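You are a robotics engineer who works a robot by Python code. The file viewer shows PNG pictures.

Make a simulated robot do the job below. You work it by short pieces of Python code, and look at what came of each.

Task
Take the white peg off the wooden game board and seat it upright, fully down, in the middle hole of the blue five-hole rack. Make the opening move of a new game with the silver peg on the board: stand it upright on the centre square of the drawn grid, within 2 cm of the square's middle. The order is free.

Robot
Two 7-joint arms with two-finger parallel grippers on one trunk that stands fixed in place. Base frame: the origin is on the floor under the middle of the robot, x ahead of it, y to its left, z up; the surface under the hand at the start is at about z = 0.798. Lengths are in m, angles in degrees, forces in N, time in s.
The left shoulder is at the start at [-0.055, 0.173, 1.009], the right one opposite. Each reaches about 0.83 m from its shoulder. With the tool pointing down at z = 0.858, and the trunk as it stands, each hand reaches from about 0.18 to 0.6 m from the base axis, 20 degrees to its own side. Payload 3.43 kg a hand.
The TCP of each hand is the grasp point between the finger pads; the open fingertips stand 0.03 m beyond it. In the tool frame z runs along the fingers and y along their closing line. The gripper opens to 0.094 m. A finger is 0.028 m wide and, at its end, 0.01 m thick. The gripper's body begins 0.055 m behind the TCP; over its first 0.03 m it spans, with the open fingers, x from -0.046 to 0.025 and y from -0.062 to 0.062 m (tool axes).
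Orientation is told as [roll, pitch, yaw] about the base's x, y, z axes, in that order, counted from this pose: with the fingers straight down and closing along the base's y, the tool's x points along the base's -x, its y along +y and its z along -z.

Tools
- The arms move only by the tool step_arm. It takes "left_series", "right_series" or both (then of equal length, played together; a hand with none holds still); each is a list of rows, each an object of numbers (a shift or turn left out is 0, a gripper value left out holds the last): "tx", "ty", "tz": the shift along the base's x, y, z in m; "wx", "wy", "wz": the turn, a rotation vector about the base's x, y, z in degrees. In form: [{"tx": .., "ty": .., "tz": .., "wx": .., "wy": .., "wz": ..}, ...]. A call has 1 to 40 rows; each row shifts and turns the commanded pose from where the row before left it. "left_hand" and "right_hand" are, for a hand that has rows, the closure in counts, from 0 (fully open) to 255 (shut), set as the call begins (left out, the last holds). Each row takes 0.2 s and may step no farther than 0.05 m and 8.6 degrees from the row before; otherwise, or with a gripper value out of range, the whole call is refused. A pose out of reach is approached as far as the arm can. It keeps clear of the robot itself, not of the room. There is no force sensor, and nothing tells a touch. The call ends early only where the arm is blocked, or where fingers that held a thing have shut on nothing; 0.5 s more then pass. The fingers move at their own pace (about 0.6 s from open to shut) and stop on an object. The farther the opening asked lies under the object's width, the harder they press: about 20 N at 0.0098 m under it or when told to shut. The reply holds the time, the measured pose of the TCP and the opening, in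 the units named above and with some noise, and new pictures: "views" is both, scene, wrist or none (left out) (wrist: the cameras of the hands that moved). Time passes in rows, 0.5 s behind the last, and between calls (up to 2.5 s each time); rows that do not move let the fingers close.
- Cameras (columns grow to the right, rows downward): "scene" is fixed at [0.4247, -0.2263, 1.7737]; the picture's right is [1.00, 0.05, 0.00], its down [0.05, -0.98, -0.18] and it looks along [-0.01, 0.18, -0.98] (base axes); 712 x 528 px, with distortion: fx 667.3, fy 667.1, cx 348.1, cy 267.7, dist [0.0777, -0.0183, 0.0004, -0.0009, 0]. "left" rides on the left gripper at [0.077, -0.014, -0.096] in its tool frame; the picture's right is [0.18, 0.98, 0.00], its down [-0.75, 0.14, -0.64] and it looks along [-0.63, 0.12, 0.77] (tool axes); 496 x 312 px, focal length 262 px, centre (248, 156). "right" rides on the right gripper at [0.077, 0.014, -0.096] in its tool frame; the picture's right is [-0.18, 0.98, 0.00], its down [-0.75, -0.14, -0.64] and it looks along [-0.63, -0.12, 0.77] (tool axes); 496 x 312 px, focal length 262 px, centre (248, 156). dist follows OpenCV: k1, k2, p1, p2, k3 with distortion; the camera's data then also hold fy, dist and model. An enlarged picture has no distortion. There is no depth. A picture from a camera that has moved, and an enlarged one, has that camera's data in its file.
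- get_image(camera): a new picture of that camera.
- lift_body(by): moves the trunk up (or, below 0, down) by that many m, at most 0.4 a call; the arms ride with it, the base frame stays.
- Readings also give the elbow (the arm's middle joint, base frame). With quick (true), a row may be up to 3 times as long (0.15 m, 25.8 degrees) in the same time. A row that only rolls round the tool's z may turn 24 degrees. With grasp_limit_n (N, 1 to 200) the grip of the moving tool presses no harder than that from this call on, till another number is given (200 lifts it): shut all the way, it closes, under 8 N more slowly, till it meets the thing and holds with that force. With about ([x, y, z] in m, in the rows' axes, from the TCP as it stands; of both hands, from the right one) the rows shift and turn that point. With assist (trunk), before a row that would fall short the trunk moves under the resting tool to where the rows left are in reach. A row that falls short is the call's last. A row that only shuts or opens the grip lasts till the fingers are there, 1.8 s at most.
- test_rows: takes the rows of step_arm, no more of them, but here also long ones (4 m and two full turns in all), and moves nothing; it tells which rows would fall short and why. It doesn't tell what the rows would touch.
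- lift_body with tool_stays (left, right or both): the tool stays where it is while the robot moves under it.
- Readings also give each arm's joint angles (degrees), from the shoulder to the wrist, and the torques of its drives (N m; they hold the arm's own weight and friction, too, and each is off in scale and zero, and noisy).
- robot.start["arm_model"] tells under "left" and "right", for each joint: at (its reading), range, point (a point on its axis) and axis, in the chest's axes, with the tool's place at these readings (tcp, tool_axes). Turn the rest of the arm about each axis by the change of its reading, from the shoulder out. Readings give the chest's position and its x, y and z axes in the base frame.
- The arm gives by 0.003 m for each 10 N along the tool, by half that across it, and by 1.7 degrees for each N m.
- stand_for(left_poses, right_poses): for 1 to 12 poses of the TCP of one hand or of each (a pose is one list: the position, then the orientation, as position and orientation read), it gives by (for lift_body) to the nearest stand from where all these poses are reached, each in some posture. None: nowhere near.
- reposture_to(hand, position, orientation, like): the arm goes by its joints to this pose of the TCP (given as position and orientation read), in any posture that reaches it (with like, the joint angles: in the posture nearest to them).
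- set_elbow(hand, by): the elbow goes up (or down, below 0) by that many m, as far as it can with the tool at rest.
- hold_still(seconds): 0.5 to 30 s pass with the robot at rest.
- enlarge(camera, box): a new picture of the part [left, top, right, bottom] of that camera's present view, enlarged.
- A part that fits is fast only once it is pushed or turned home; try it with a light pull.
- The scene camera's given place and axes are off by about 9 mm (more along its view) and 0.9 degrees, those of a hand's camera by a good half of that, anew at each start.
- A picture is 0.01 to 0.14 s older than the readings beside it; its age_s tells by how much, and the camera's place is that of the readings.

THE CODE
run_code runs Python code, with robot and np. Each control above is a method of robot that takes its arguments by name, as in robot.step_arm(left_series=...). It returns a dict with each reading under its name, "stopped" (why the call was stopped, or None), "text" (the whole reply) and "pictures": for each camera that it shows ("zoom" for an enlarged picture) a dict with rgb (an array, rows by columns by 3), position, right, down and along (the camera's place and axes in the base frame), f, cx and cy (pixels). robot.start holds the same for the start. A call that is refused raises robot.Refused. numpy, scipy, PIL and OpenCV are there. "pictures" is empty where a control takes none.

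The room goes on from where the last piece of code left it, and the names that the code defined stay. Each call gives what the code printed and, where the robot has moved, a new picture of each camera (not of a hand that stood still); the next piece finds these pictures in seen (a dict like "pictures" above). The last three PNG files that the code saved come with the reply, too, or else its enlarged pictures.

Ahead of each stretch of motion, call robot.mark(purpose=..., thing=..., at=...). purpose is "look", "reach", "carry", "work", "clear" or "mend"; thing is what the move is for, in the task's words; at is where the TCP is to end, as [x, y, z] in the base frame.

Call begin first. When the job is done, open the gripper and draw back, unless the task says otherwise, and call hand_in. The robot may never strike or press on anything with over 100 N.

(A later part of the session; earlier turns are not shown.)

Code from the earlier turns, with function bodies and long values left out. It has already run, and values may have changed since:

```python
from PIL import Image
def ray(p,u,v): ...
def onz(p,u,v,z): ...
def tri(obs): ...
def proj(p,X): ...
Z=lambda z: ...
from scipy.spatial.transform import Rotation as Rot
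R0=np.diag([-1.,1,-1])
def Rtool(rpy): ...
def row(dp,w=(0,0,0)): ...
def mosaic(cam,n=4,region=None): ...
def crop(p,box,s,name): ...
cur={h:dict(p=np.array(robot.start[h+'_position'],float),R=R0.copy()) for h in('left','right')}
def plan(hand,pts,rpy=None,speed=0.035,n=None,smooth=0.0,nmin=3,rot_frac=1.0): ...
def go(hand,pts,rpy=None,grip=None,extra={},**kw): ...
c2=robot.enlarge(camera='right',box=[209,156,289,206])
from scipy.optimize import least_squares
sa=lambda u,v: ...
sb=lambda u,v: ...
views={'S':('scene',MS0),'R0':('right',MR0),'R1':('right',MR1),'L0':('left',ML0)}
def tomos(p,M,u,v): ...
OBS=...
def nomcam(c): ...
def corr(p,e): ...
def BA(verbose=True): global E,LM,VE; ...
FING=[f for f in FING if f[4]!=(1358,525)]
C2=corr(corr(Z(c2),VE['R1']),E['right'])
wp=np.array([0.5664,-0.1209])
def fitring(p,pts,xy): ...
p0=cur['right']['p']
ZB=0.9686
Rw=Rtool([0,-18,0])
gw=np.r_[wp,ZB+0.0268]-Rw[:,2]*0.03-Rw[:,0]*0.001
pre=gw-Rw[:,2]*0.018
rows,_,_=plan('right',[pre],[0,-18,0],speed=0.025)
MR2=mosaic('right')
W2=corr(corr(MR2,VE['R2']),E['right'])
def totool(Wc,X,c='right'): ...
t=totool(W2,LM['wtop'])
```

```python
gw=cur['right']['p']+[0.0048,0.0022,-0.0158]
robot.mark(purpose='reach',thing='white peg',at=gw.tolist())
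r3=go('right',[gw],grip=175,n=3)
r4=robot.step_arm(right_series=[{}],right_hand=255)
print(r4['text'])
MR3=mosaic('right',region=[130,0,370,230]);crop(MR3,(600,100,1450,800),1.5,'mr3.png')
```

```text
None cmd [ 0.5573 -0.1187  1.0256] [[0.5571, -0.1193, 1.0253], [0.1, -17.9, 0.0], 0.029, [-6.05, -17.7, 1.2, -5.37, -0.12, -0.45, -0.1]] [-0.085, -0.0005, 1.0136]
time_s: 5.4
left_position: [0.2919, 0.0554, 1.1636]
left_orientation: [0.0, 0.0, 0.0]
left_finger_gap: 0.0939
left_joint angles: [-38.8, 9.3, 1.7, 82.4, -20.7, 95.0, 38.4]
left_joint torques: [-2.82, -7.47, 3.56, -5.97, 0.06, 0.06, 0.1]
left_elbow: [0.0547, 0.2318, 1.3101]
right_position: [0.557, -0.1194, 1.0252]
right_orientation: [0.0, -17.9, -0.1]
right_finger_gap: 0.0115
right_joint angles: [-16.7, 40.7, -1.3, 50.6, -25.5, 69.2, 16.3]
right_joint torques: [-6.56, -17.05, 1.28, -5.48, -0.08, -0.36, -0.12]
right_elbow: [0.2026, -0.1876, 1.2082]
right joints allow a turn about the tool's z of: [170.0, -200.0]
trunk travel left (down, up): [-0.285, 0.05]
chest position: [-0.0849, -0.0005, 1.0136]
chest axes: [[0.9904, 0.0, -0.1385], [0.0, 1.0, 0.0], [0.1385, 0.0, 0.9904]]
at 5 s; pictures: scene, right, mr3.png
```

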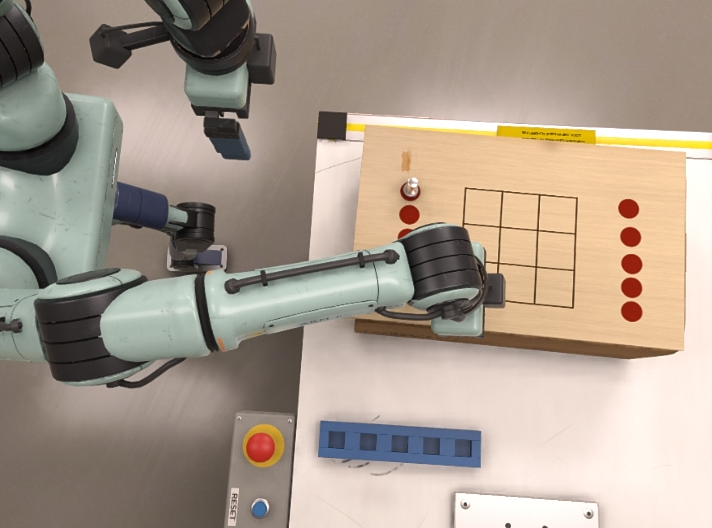

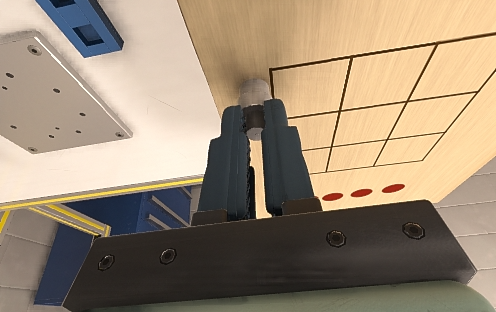

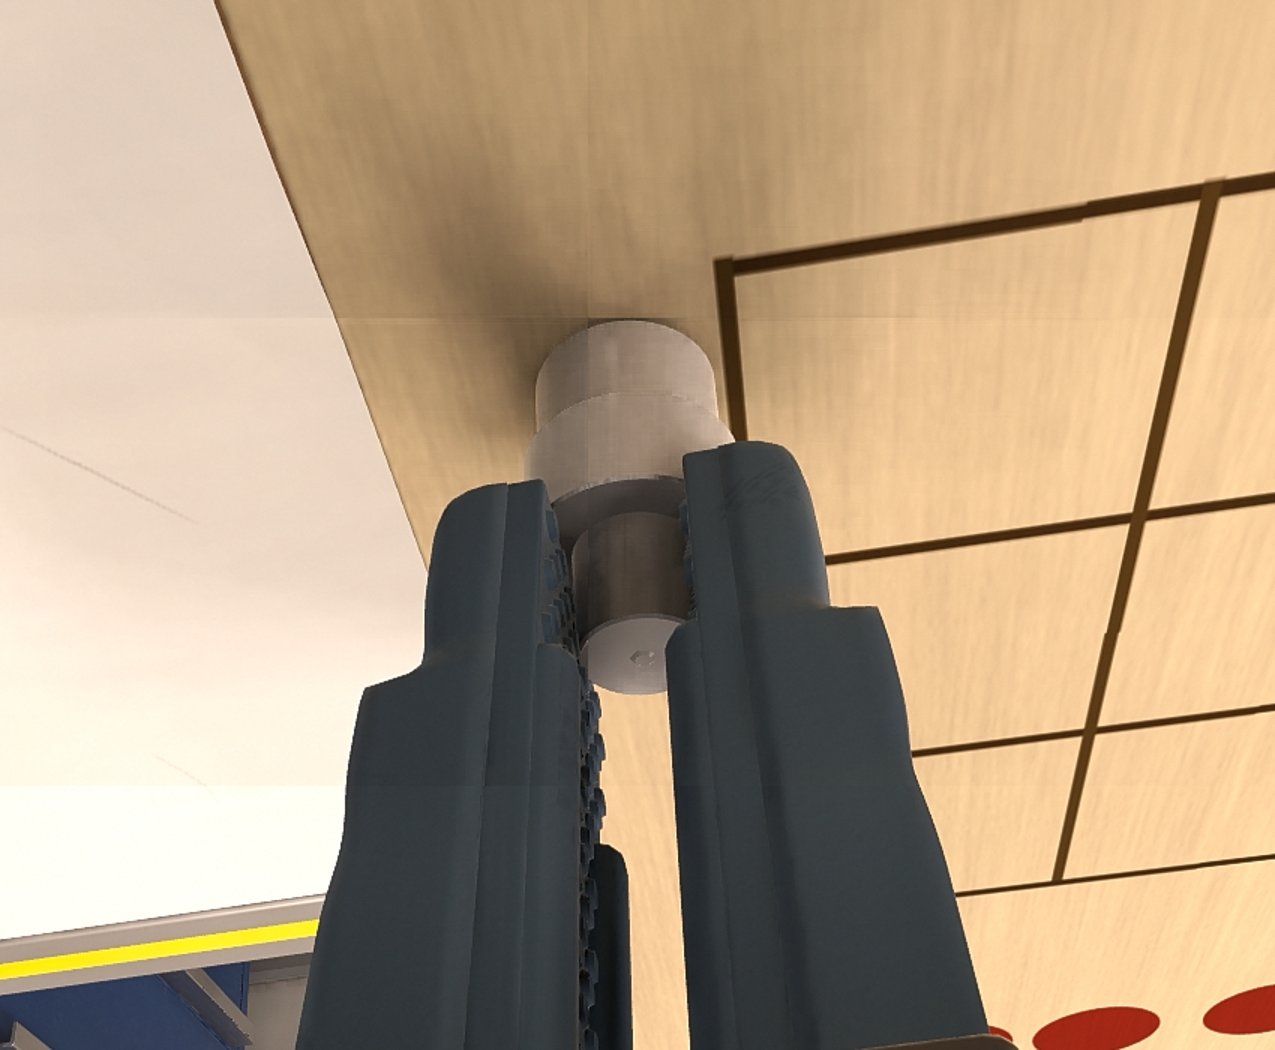

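```python
hole=np.mean([LM['m_'+k] for k in 'abcd'],0);off=gw-np.array([0.5658,-0.121,0.9695])
hov=hole+off+[0,0,0.012];print(hole,hov)
pts=[gw+[-0.003,0,0.03],[hov[0]+0.003,hov[1]+0.003,gw[2]+0.02],hov]
rows,_,_=plan('right',pts,smooth=0.07,speed=0.04)
t=robot.test_rows(right_series=rows)['text'];print(len(rows),t)
print(gw+np.cumsum([[r['tx'],r['ty'],r['tz']] for r in rows],0))
if t.startswith('every'):
    robot.mark(purpose='carry',thing='white peg',at=(hole+off-[0,0,0.01]).tolist())
    r5=go('right',pts,smooth=0.07,speed=0.04)
    MR4=mosaic('right');Image.fromarray(MR4['rgb']).save('mr4.png');crop(MR4,(700,0,1350,600),2,'mr4c.png')
```

```text
[ 0.5004 -0.3002  0.8133] [ 0.4919 -0.2979  0.8814]
13 every row is in reach
[[ 0.5567 -0.1187  1.0314]
 [ 0.5541 -0.122   1.0462]
 [ 0.5459 -0.1443  1.0519]
 [ 0.5357 -0.1739  1.0523]
 [ 0.5242 -0.208   1.0505]
 [ 0.5118 -0.2447  1.0471]
 [ 0.5005 -0.2779  1.0295]
 [ 0.4946 -0.2941  0.9954]
 [ 0.4934 -0.2964  0.9595]
 [ 0.4928 -0.297   0.9281]
 [ 0.4923 -0.2975  0.9034]
 [ 0.492  -0.2978  0.8872]
 [ 0.4919 -0.2979  0.8814]]
None cmd [ 0.4919 -0.2979  0.8814] [[0.4915, -0.2987, 0.8814], [0.0, -17.9, 0.0], 0.0115, [-4.8, -16.16, 1.49, -5.35, 0.02, -0.31, -0.16]] [-0.085, -0.0005, 1.0136]
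at 9 s; pictures: scene, right, mr4.png, mr4c.png
```

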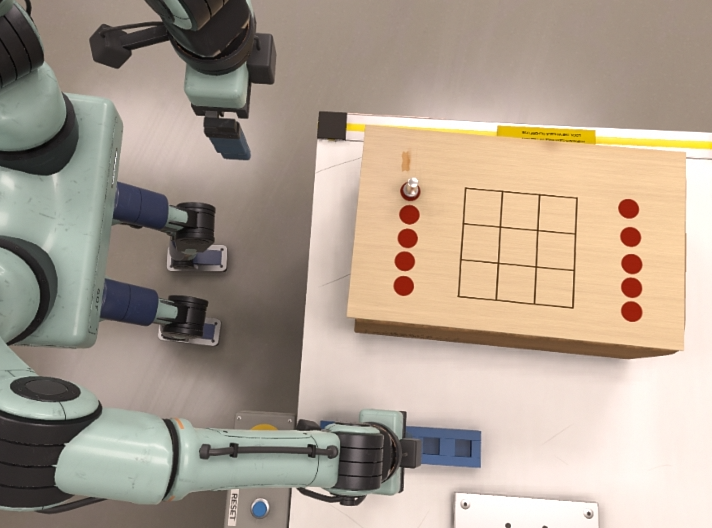

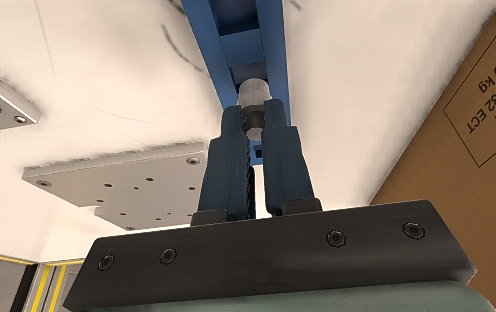

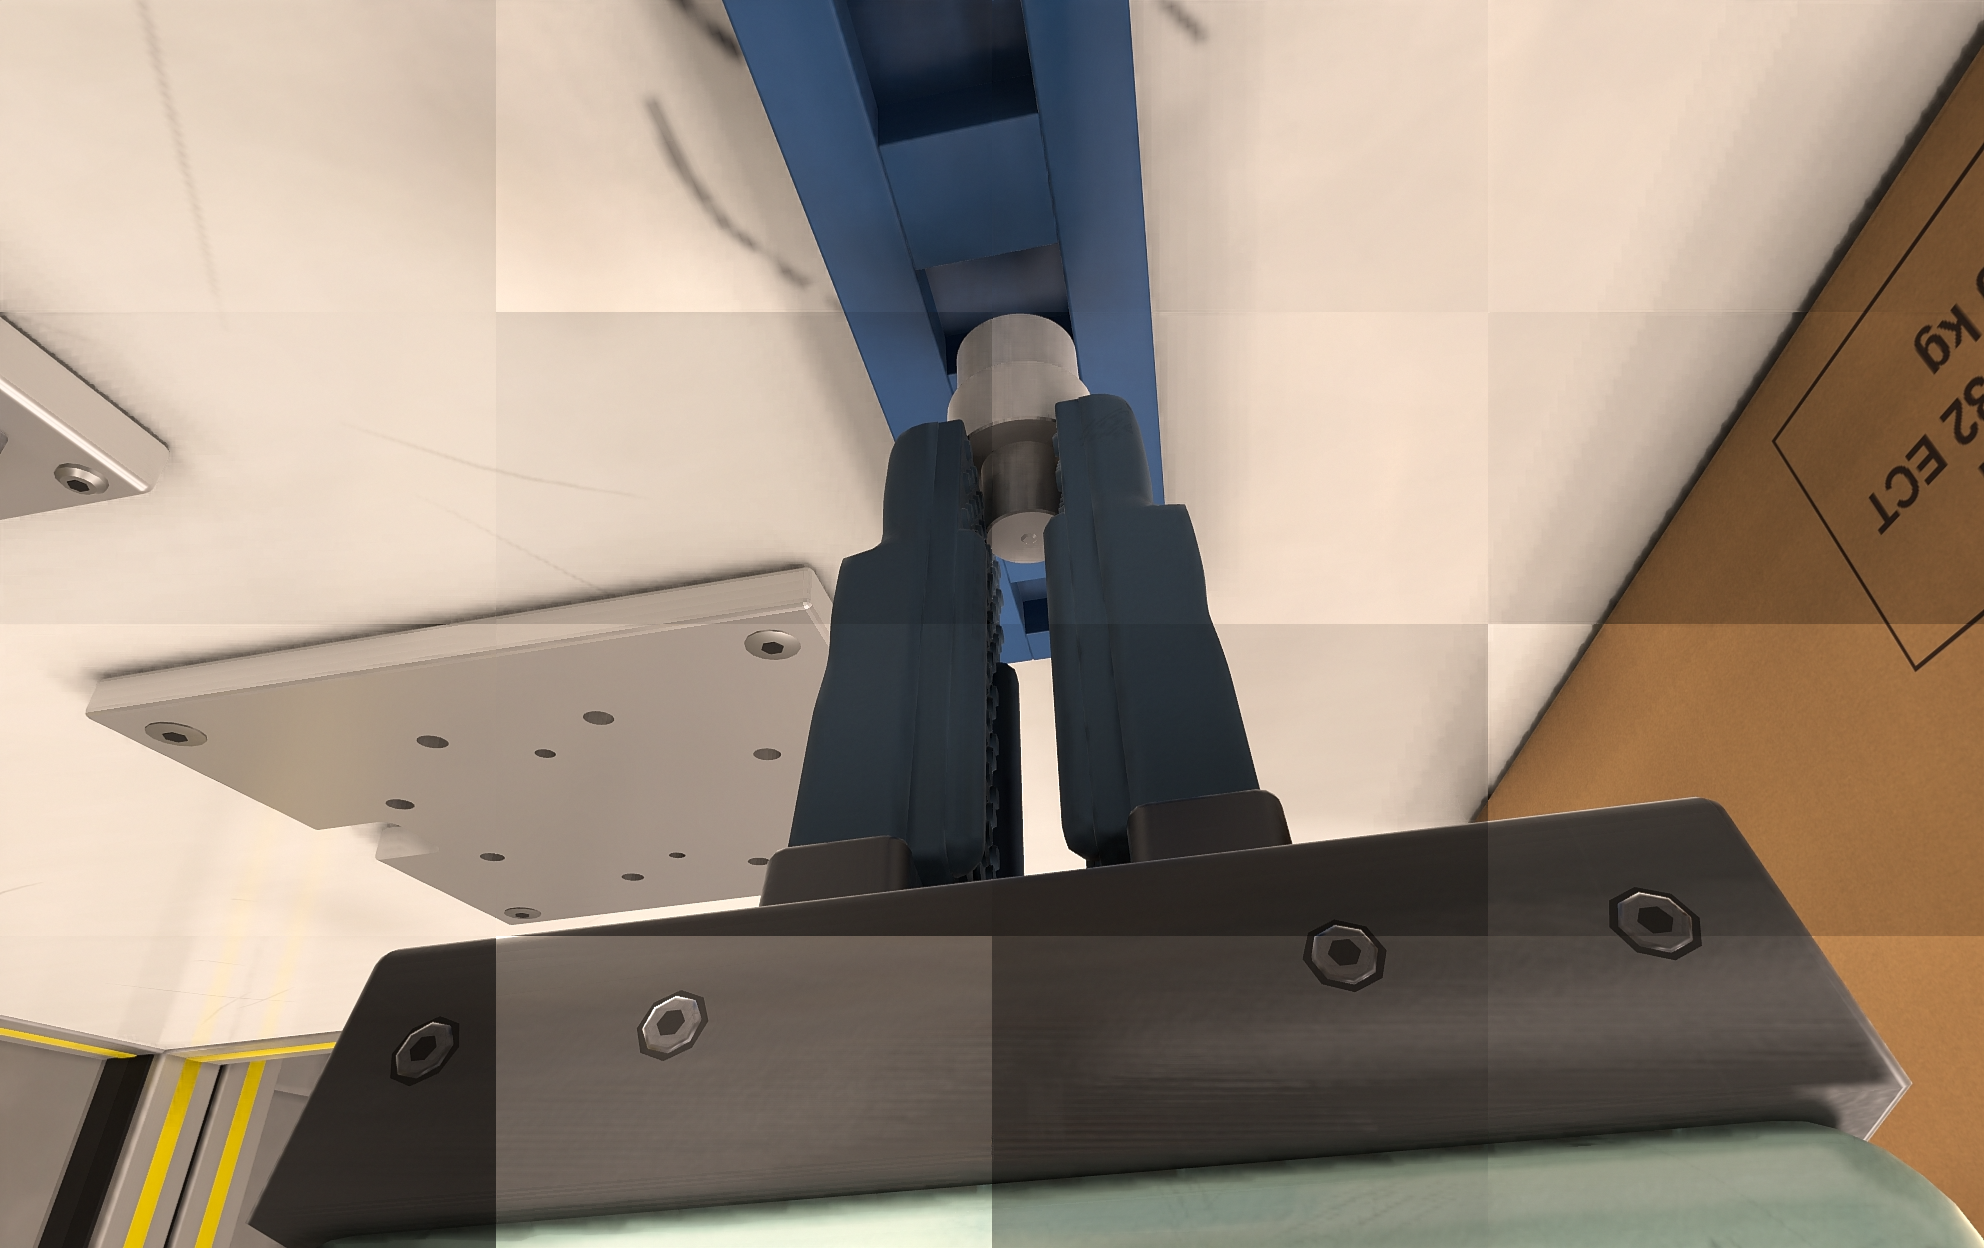

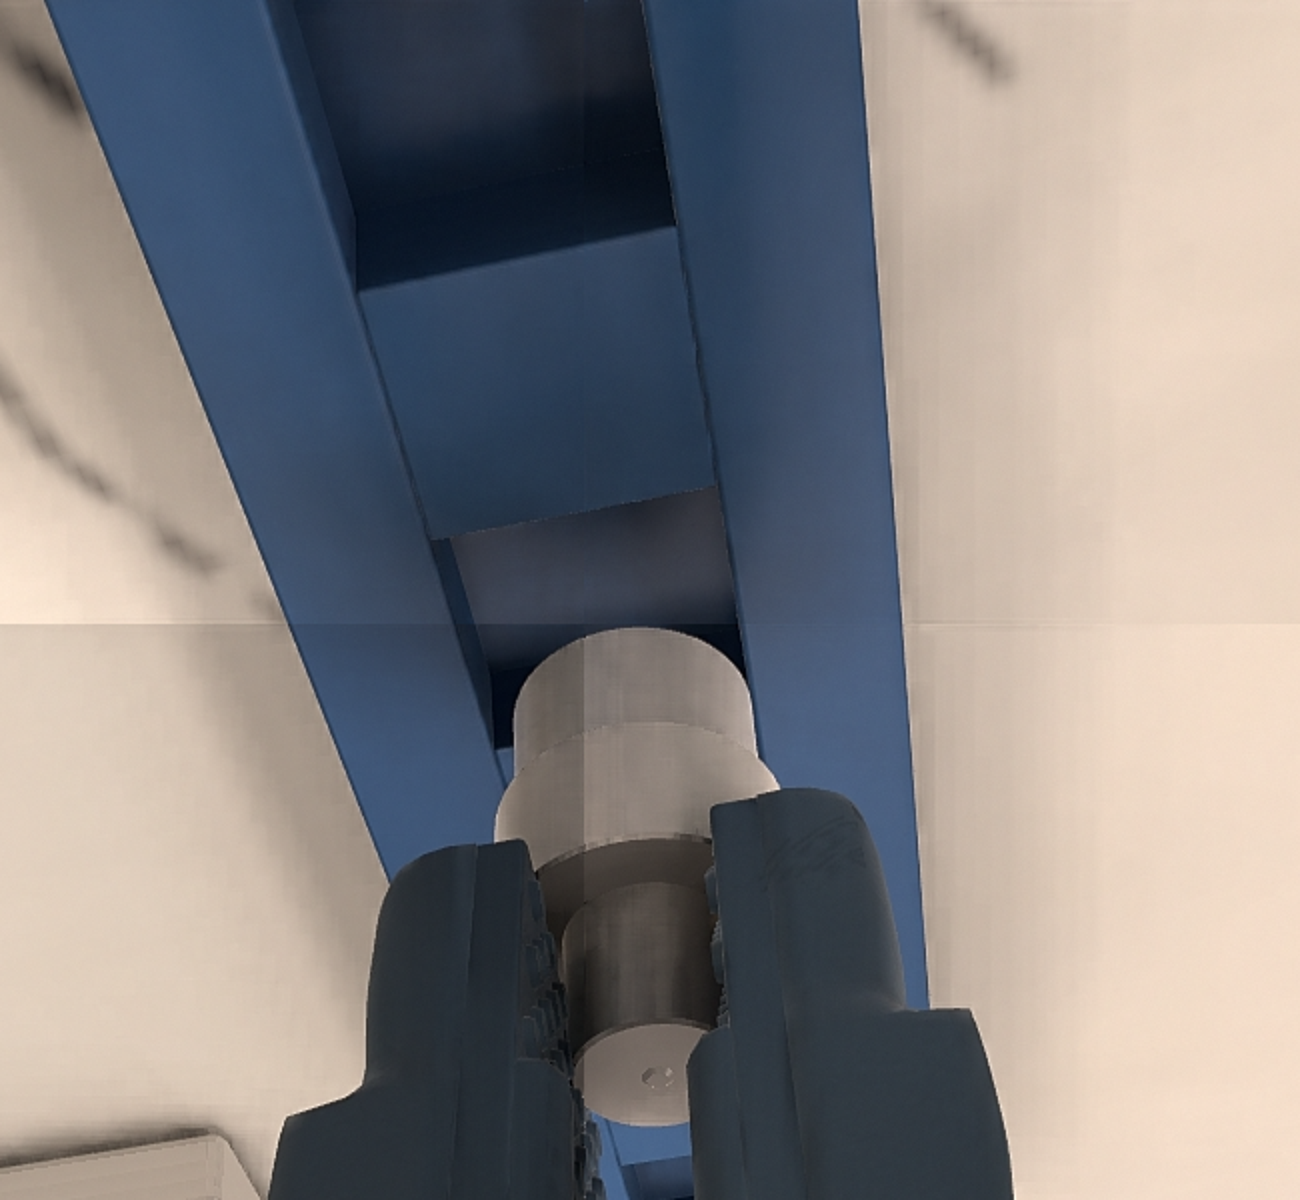

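```python
m4=lambda u,v:(700+u/2,v/2);m3=lambda u,v:(600+u/1.5,100+v/1.5)
views['R3']=('right',MR3);views['R4']=('right',MR4)
OBS['R3']={'g03':m3(724,268),'g02':m3(1213,190),'g12':m3(1139,517),'g22':m3(1090,731)}
OBS['R4']={'m_a':m4(718,486),'m_d':m4(429,541),'m_c':m4(494,750),'n_b':m4(677,225),'n_c':m4(356,293),'s1':(772,646),'s2':(175,735),'h1':(767,754),'e_d':(1011,583),'e_c':(1027,633)}
fg=BA()
def footfit(W,pts,z):
    s=least_squares(lambda x:[np.linalg.norm(onz(W,u,v,z)[:2]-x[:2])-x[2] for u,v in pts],np.r_[onz(W,*pts[0],z)[:2]+[0.009,0],0.0095]);return s.x
W3=corr(corr(MR3,VE['R3']),E['right']);W4=corr(corr(MR4,VE['R4']),E['right'])
fp=[m4(*p) for p in [(640,627),(584,636),(540,665),(517,700),(700,640),(735,668),(750,700)]]
f3=footfit(W3,fp,fg[3]);print('foot on board',f3)
tb=totool(W3,np.r_[f3[:2],fg[3]])
hole=np.mean([LM['m_'+k] for k in 'abcd'],0)
th=totool(W4,hole);print(tb,th,'shift to hole top',Rw@(th-tb))
for d in(0.008,0.009,0.01,0.011):print(d,(proj(W4,LM['m_c']-[0,0,d])-[700,0])*2,(proj(W4,LM['n_c']-[0,0,d])-[700,0])*2)
```

```text
res R0 m_a [-2.4888 -0.0248]
res R0 e_d [1.7613 2.2562]
res R1 n_b [ 0.5176 -2.4439]
res L0 m_a [0.2256 3.7434]
res L0 m_c [-2.3247 -1.9587]
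fing right [-0.5598  0.2945]
fing right [0.2468 0.8147]
fing right [-0.1355  0.3244]
fing right [2.0766 0.1492]
fing right [-0.1102 -0.9922]
fing right [-0.4497  0.0995]
fing left [-0.4301 -0.1128]
fing left [-0.8563  1.5642]
fing left [-0.4677 -1.0541]
fing left [ 1.2348 -0.9271]
cost 63.39704793428149 fg [0.0136 0.0007 0.0302 0.969 ]
{'scene': array([-0.0047,  0.0001, -0.0216, -0.0016,  0.0014, -0.0048]), 'right': array([-0.0036, -0.0027, -0.0061, -0.0021, -0.0062,  0.0064]), 'left': array([-0.0021, -0.0002,  0.0084, -0.0016, -0.0035, -0.0004])}
{'S': array([-0.,  0., -0., -0.,  0., -0.]), 'R0': array([-0.0003,  0.0004,  0.0002, -0.0002, -0.0002, -0.0003]), 'R1': array([-0.0002, -0.0005, -0.0008,  0.0007, -0.0007,  0.0009]), 'L0': array([ 0.0001,  0.0001,  0.0002, -0.0001, -0.    ,  0.0001]), 'R2': array([-0.    , -0.0003, -0.    , -0.0003,  0.0007, -0.0005]), 'R3': array([ 0.0002,  0.0002,  0.0001, -0.0002,  0.0002, -0.    ]), 'R4': array([ 0.0001,  0.    ,  0.0002, -0.    , -0.0001,  0.0001])}
bc [ 0.4148 -0.142   0.9679]
c2 [ 0.4873 -0.0064  0.969 ]
c3 [ 0.4864 -0.0373  0.969 ]
c4 [ 0.4841 -0.067   0.969 ]
e_b [ 0.6015 -0.2895  0.8135]
e_c [ 0.6017 -0.3121  0.8129]
e_d [ 0.5781 -0.3121  0.8131]
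f_a [ 0.3987 -0.2888  0.8131]
f_c [ 0.4219 -0.3118  0.8139]
f_d [ 0.3986 -0.3118  0.8136]
g00 [0.5582 0.0328 0.969 ]
g01 [ 0.5565 -0.0143  0.9691]
g02 [ 0.5547 -0.061   0.9691]
g03 [ 0.553  -0.1078  0.969 ]
g10 [0.6052 0.0308 0.969 ]
g11 [ 0.6034 -0.0162  0.969 ]
g12 [ 0.6016 -0.0629  0.969 ]
g13 [ 0.5997 -0.1095  0.969 ]
g21 [ 0.6503 -0.0177  0.969 ]
g22 [ 0.6485 -0.0649  0.969 ]
h1 [ 0.654  -0.3999  0.8095]
m_a [ 0.4883 -0.289   0.8134]
m_b [ 0.5114 -0.2891  0.8137]
m_c [ 0.5119 -0.312   0.8128]
m_d [ 0.4885 -0.3121  0.813 ]
n_a [ 0.4438 -0.2889  0.8136]
n_b [ 0.4669 -0.289   0.8128]
n_c [ 0.4671 -0.312   0.8123]
n_d [ 0.4436 -0.3118  0.8133]
rk_c [ 0.6144 -0.3258  0.813 ]
rk_d [ 0.3854 -0.3247  0.8153]
s1 [ 0.5946 -0.3759  0.8101]
s2 [ 0.5947 -0.5465  0.8095]
s3 [ 0.7645 -0.3765  0.8094]
stop [0.4874 0.0245 1.0063]
wtop [ 0.5658 -0.1212  1.0044]
foot on board [ 0.5664 -0.1202  0.0095]
[0.0083 0.0006 0.0563] [ 0.0116 -0.0014  0.0676] shift to hole top [ 0.0004 -0.002  -0.0117]
0.008 [492.2637 686.105 ] [356.6146 226.5285]
0.009 [491.8801 678.393 ] [356.6096 218.5458]
0.01 [491.4985 670.7241] [356.6045 210.6183]
0.011 [491.1192 663.0978] [356.5995 202.7455]
at 9 s; pictures: none, as the robot has not moved
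```

```python
c=cur['right']['p']
seat=c+[0.0004,-0.002,-0.0227]
robot.mark(purpose='carry',thing='white peg',at=seat.tolist())
r6=go('right',[c+[0.0004,-0.002,-0.006],seat],n=6,smooth=0.002)
MR5=mosaic('right',region=[0,0,370,230]);crop(MR5,(700,0,1350,600),2,'mr5c.png')
```

```text
None cmd [ 0.4923 -0.2999  0.8587] [[0.4922, -0.2992, 0.8603], [0.0, -17.9, 0.0], 0.0115, [-4.2, -15.58, 1.02, -4.32, -0.09, -0.33, -0.13]] [-0.085, -0.0005, 1.0136]
at 10 s; pictures: scene, right, mr5c.png
```

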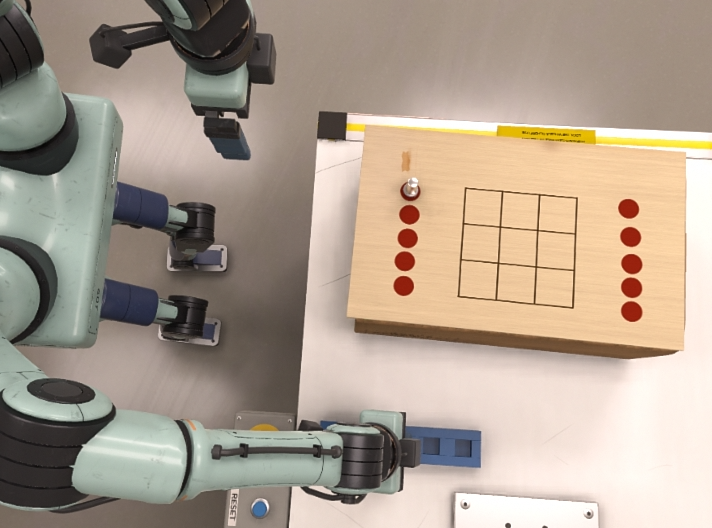

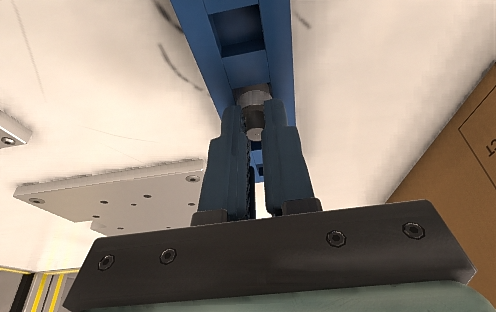

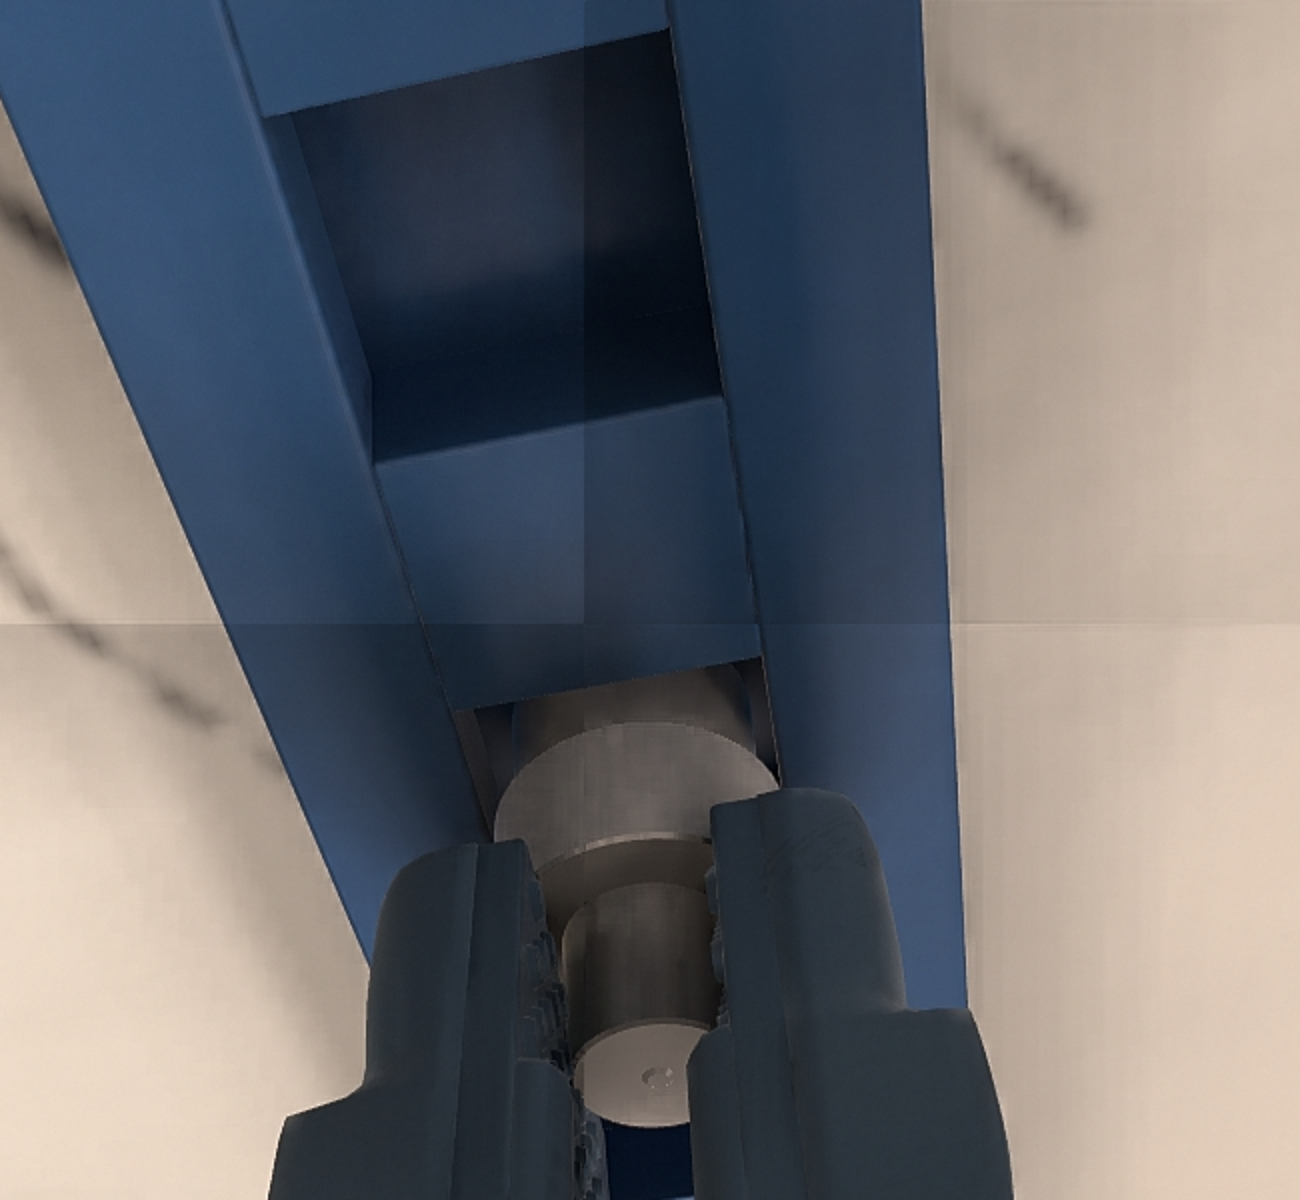

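```python
back=np.array([0.43,-0.30,0.98])
robot.mark(purpose='clear',thing='white peg',at=back.tolist())
r=robot.step_arm(right_series=[{}],right_hand=130);print(r['right_finger_gap'],r['right_position'])
r7=go('right',[seat+[-0.008,0,0.04],back],smooth=0.03,speed=0.04)
d1=robot.enlarge(camera='scene',box=[310,390,490,500])
d2=robot.enlarge(camera='right',box=[190,70,310,150])
d3=robot.enlarge(camera='scene',box=[381,166,441,210])
```

```text
0.0466 [0.492, -0.3008, 0.8579]
None cmd [ 0.43 -0.3   0.98] [[0.4304, -0.3, 0.9796], [-0.1, -18.0, 0.1], 0.0466, [-3.56, -13.23, 1.85, -5.67, 0.07, -0.3, -0.18]] [-0.085, -0.0005, 1.0136]
at 12 s; pictures: scene, right, 205_zoom.png, 206_zoom.png, 207_zoom.png
```

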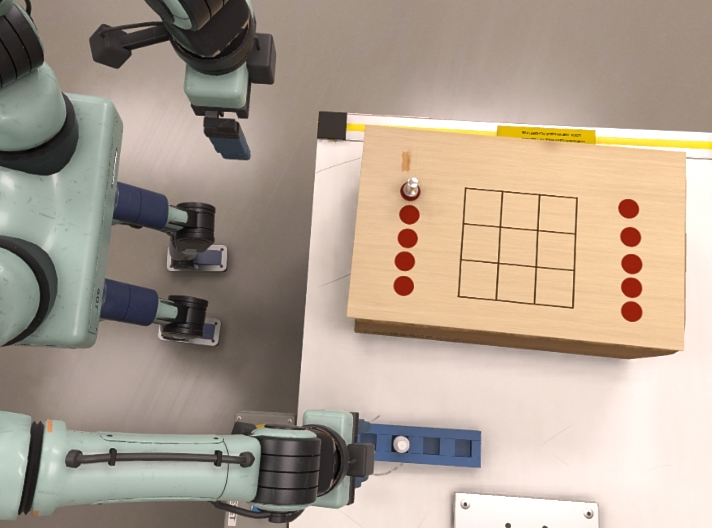

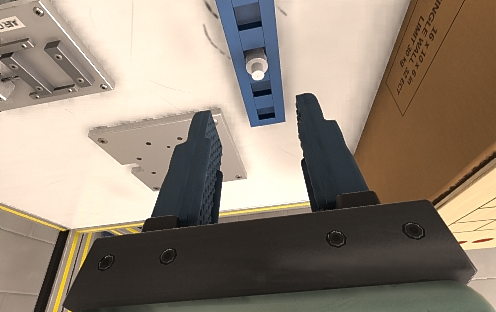

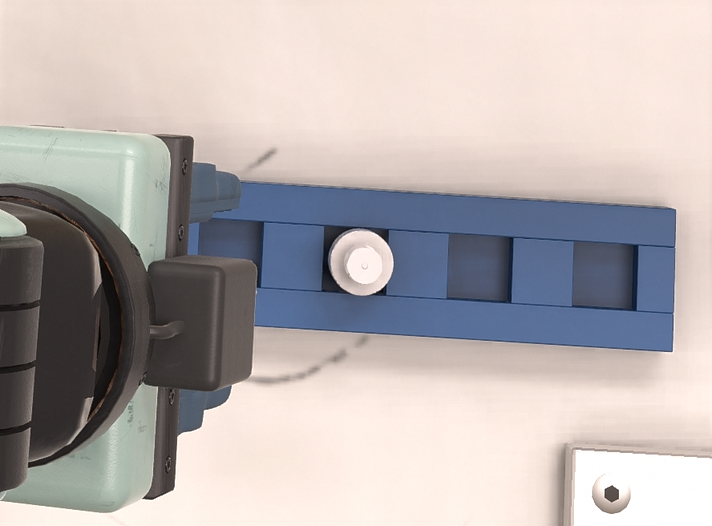

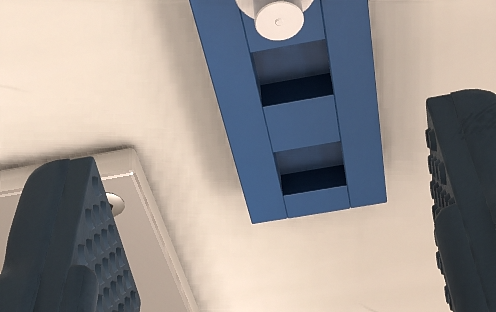

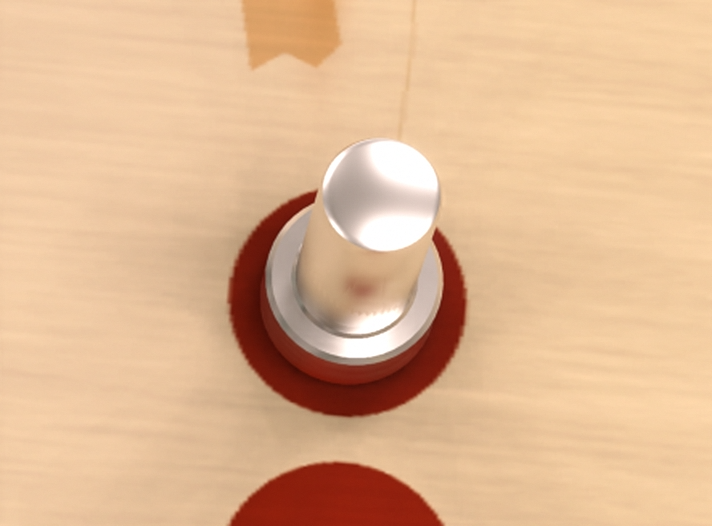

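```python
print('white top',tri([(corr(Z(d1),E['scene']),364,266),(corr(Z(d2),E['right']),279,21)]),'expected',0.8132-0.01+0.0355)
ZB=0.969;sil=np.array([0.4874,0.0245,ZB]);ctr=np.mean([LM[k] for k in('g11','g12','g21','g22')],0)
rs=[0,-38,-15];Rs=Rtool(rs)
gs=sil+[0,0,0.027]-Rs[:,2]*0.019;ps=gs+ctr-sil;pre=gs-Rs[:,2]*0.032
print(ctr,gs,ps,pre)
w=Rot.from_matrix(Rs@R0.T).as_rotvec(degrees=True)
W=[cur['left']['p'],pre,gs,gs+[0,0,.025],ps+[0,0,.025],ps,ps-Rs[:,2]*0.1]
t=robot.test_rows(left_series=[row(W[i+1]-W[i],w if i==0 else (0,0,0)) for i in range(6)])['text'];print(t)
if t.startswith('every'):
    robot.mark(purpose='reach',thing='silver peg',at=gs.tolist())
    r8=go('left',[pre],rs,grip=125,speed=0.036)
    ML1=mosaic('left');Image.fromarray(ML1['rgb']).save('ml1.png')
```

```text
white top (array([ 0.5012, -0.3009,  0.8381]), [0.0002, 0.0002]) expected 0.8387
[ 0.6259 -0.0404  0.969 ] [0.4761 0.0275 1.011 ] [ 0.6146 -0.0374  1.011 ] [0.4571 0.0326 1.0362]
every row is in reach
None cmd [0.4571 0.0326 1.0362] [[0.4578, 0.034, 1.0358], [0.0, -37.7, -14.9], 0.0485, [-3.42, -10.28, 3.88, -6.54, -0.18, -0.63, 0.09]] [-0.0849, -0.0005, 1.0136]
at 14 s; pictures: scene, left, ml1.png
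```

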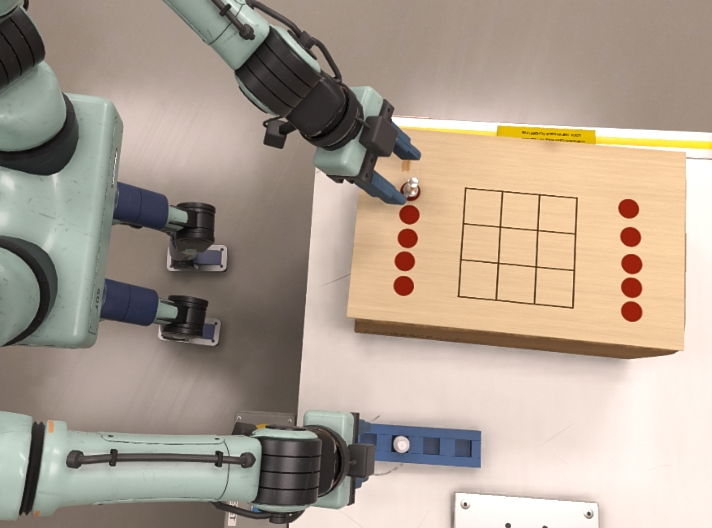

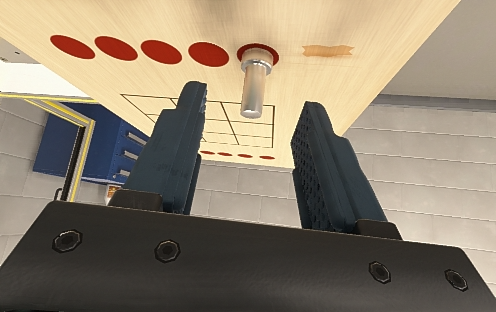

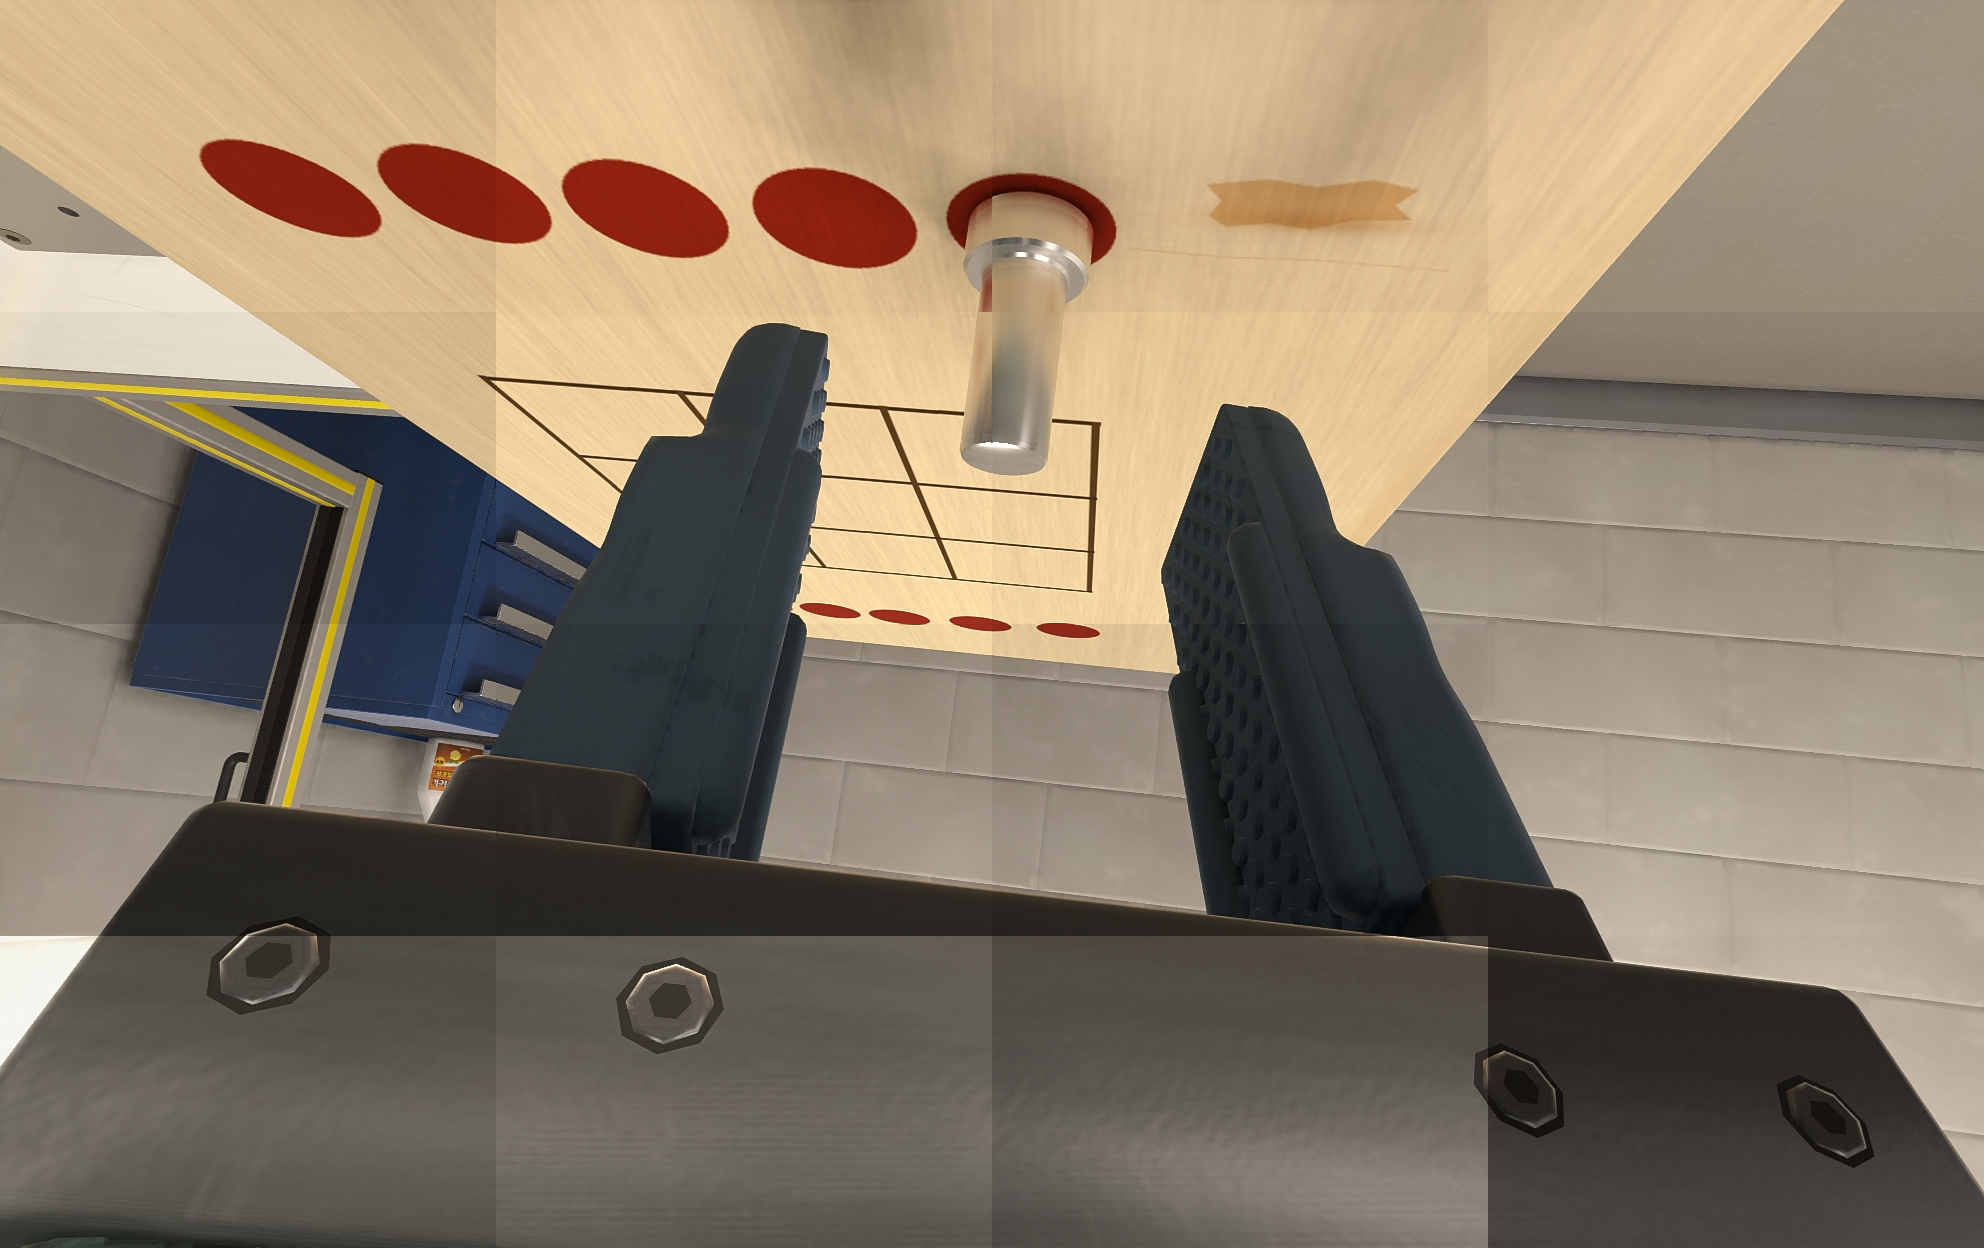

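```python
views['L1']=('left',ML1)
OBS['L1']={'g00':(1096,424),'g01':(884,407),'g02':(682,393),'g03':(485,378),'g10':(1093.5,498),'g11':(916,483),'g21':(938,538),'g13':(582,457),'stop':(1004,457),'h1':(68,211)}
FING+=[('left',0.048,-1,1,(827,334)),('left',0.048,1,1,(1224,404)),('left',0.048,1,-1,(1161,572))]
fg=BA(False);print(fg,VE['L1'],LM['stop'])
WL=corr(corr(ML1,VE['L1']),E['left'])
f=footfit(WL,[(1028,191),(995,197),(972,213),(1065,202),(1089,224)],fg[3]);print('foot',f)
t=totool(WL,np.r_[LM['stop'][:2],fg[3]+0.027],'left');print(t,Rs@(t-[0,0,0.019]),gs-pre)
```

```text
[0.0136 0.0009 0.0299 0.969 ] [-0.0001  0.     -0.0004  0.0005 -0.0021  0.0003] [0.4872 0.0249 1.0066]
foot [0.4881 0.0247 0.0094]
[0.0001 0.0005 0.0508] [ 0.019  -0.0046 -0.0251] [ 0.019  -0.0051 -0.0252]
at 14 s; pictures: none, as the robot has not moved
```

```python
gs=pre+[0.0192,-0.0046,-0.0251]
robot.mark(purpose='reach',thing='silver peg',at=gs.tolist())
r9=go('left',[gs],grip=165,n=4)
r10=robot.step_arm(left_series=[{}],left_hand=255)
print([r10['left'+k] for k in('_position','_orientation','_finger_gap','_joint torques')])
ML2=mosaic('left',region=[130,0,370,230]);crop(ML2,(600,100,1450,800),1.5,'ml2.png')
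```

```text
None cmd [0.4763 0.028  1.0111] [[0.4775, 0.0288, 1.0111], [0.2, -38.2, -14.9], 0.0336, [-4.46, -10.86, 3.57, -6.25, -0.22, -0.64, 0.14]] [-0.0849, -0.0005, 1.0136]
[[0.4773, 0.0287, 1.011], [0.2, -38.2, -14.9], 0.0114, [-4.24, -11.02, 3.83, -6.51, -0.17, -0.55, 0.13]]
at 16 s; pictures: scene, left, ml2.png
```

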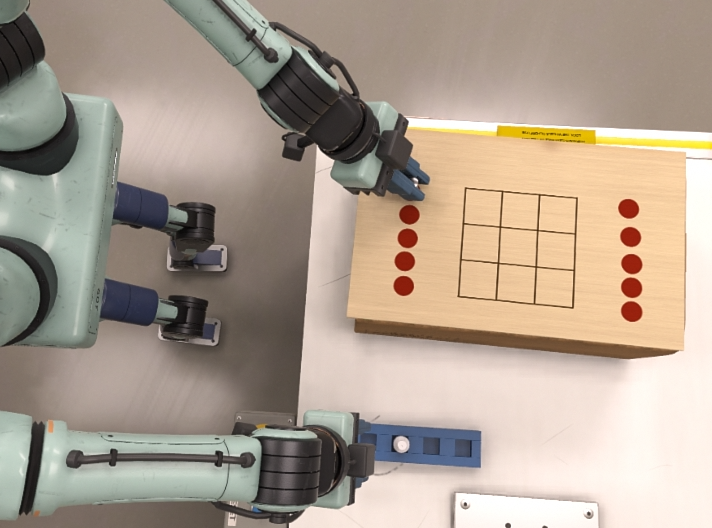

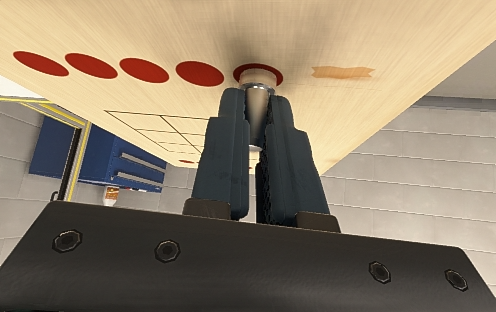

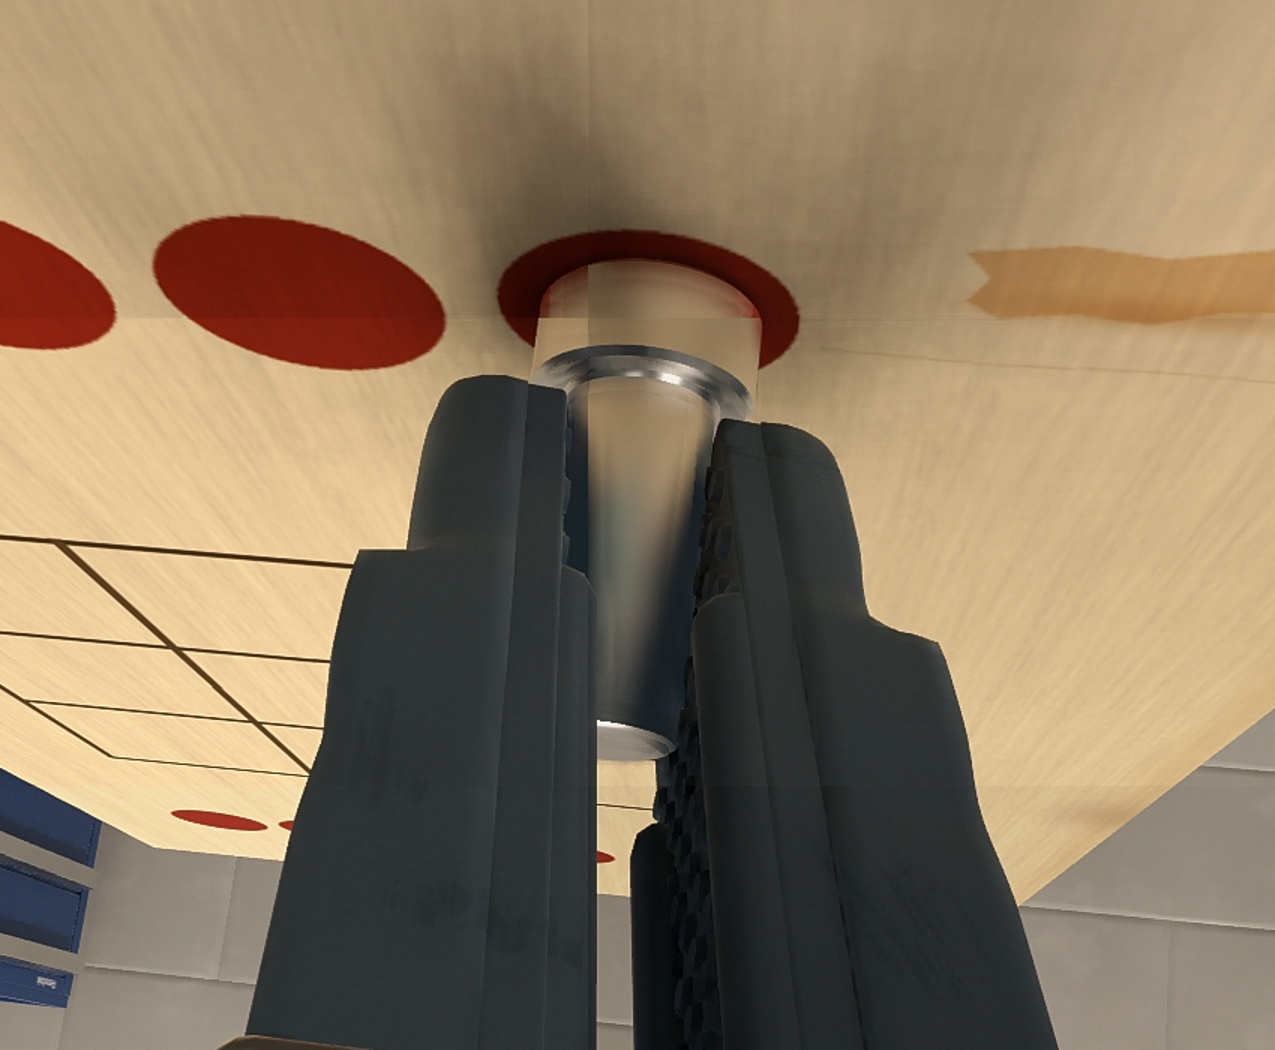

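```python
ps=gs+ctr-np.array([0.4878,0.025,ctr[2]])
pts=[gs+[0,0,0.025],ps+[0,0,0.025],ps+[0,0,0.005]]
rows,_,_=plan('left',pts,smooth=0.035,speed=0.03)
t=robot.test_rows(left_series=rows)['text'];print(len(rows),t)
if t.startswith('every'):
    robot.mark(purpose='carry',thing='silver peg',at=ps.tolist())
    r11=go('left',pts,smooth=0.035,speed=0.03)
    ML3=mosaic('left');Image.fromarray(ML3['rgb']).save('ml3.png');crop(ML3,(600,100,1450,800),1.5,'ml3c.png')
```

```text
10 every row is in reach
None cmd [ 0.6144 -0.0374  1.0161] [[0.6146, -0.0377, 1.0154], [0.1, -38.0, -15.1], 0.0114, [-6.09, -18.1, 3.18, -6.49, -0.15, -0.8, 0.12]] [-0.0849, -0.0005, 1.0136]
at 19 s; pictures: scene, left, ml3.png, ml3c.png
```

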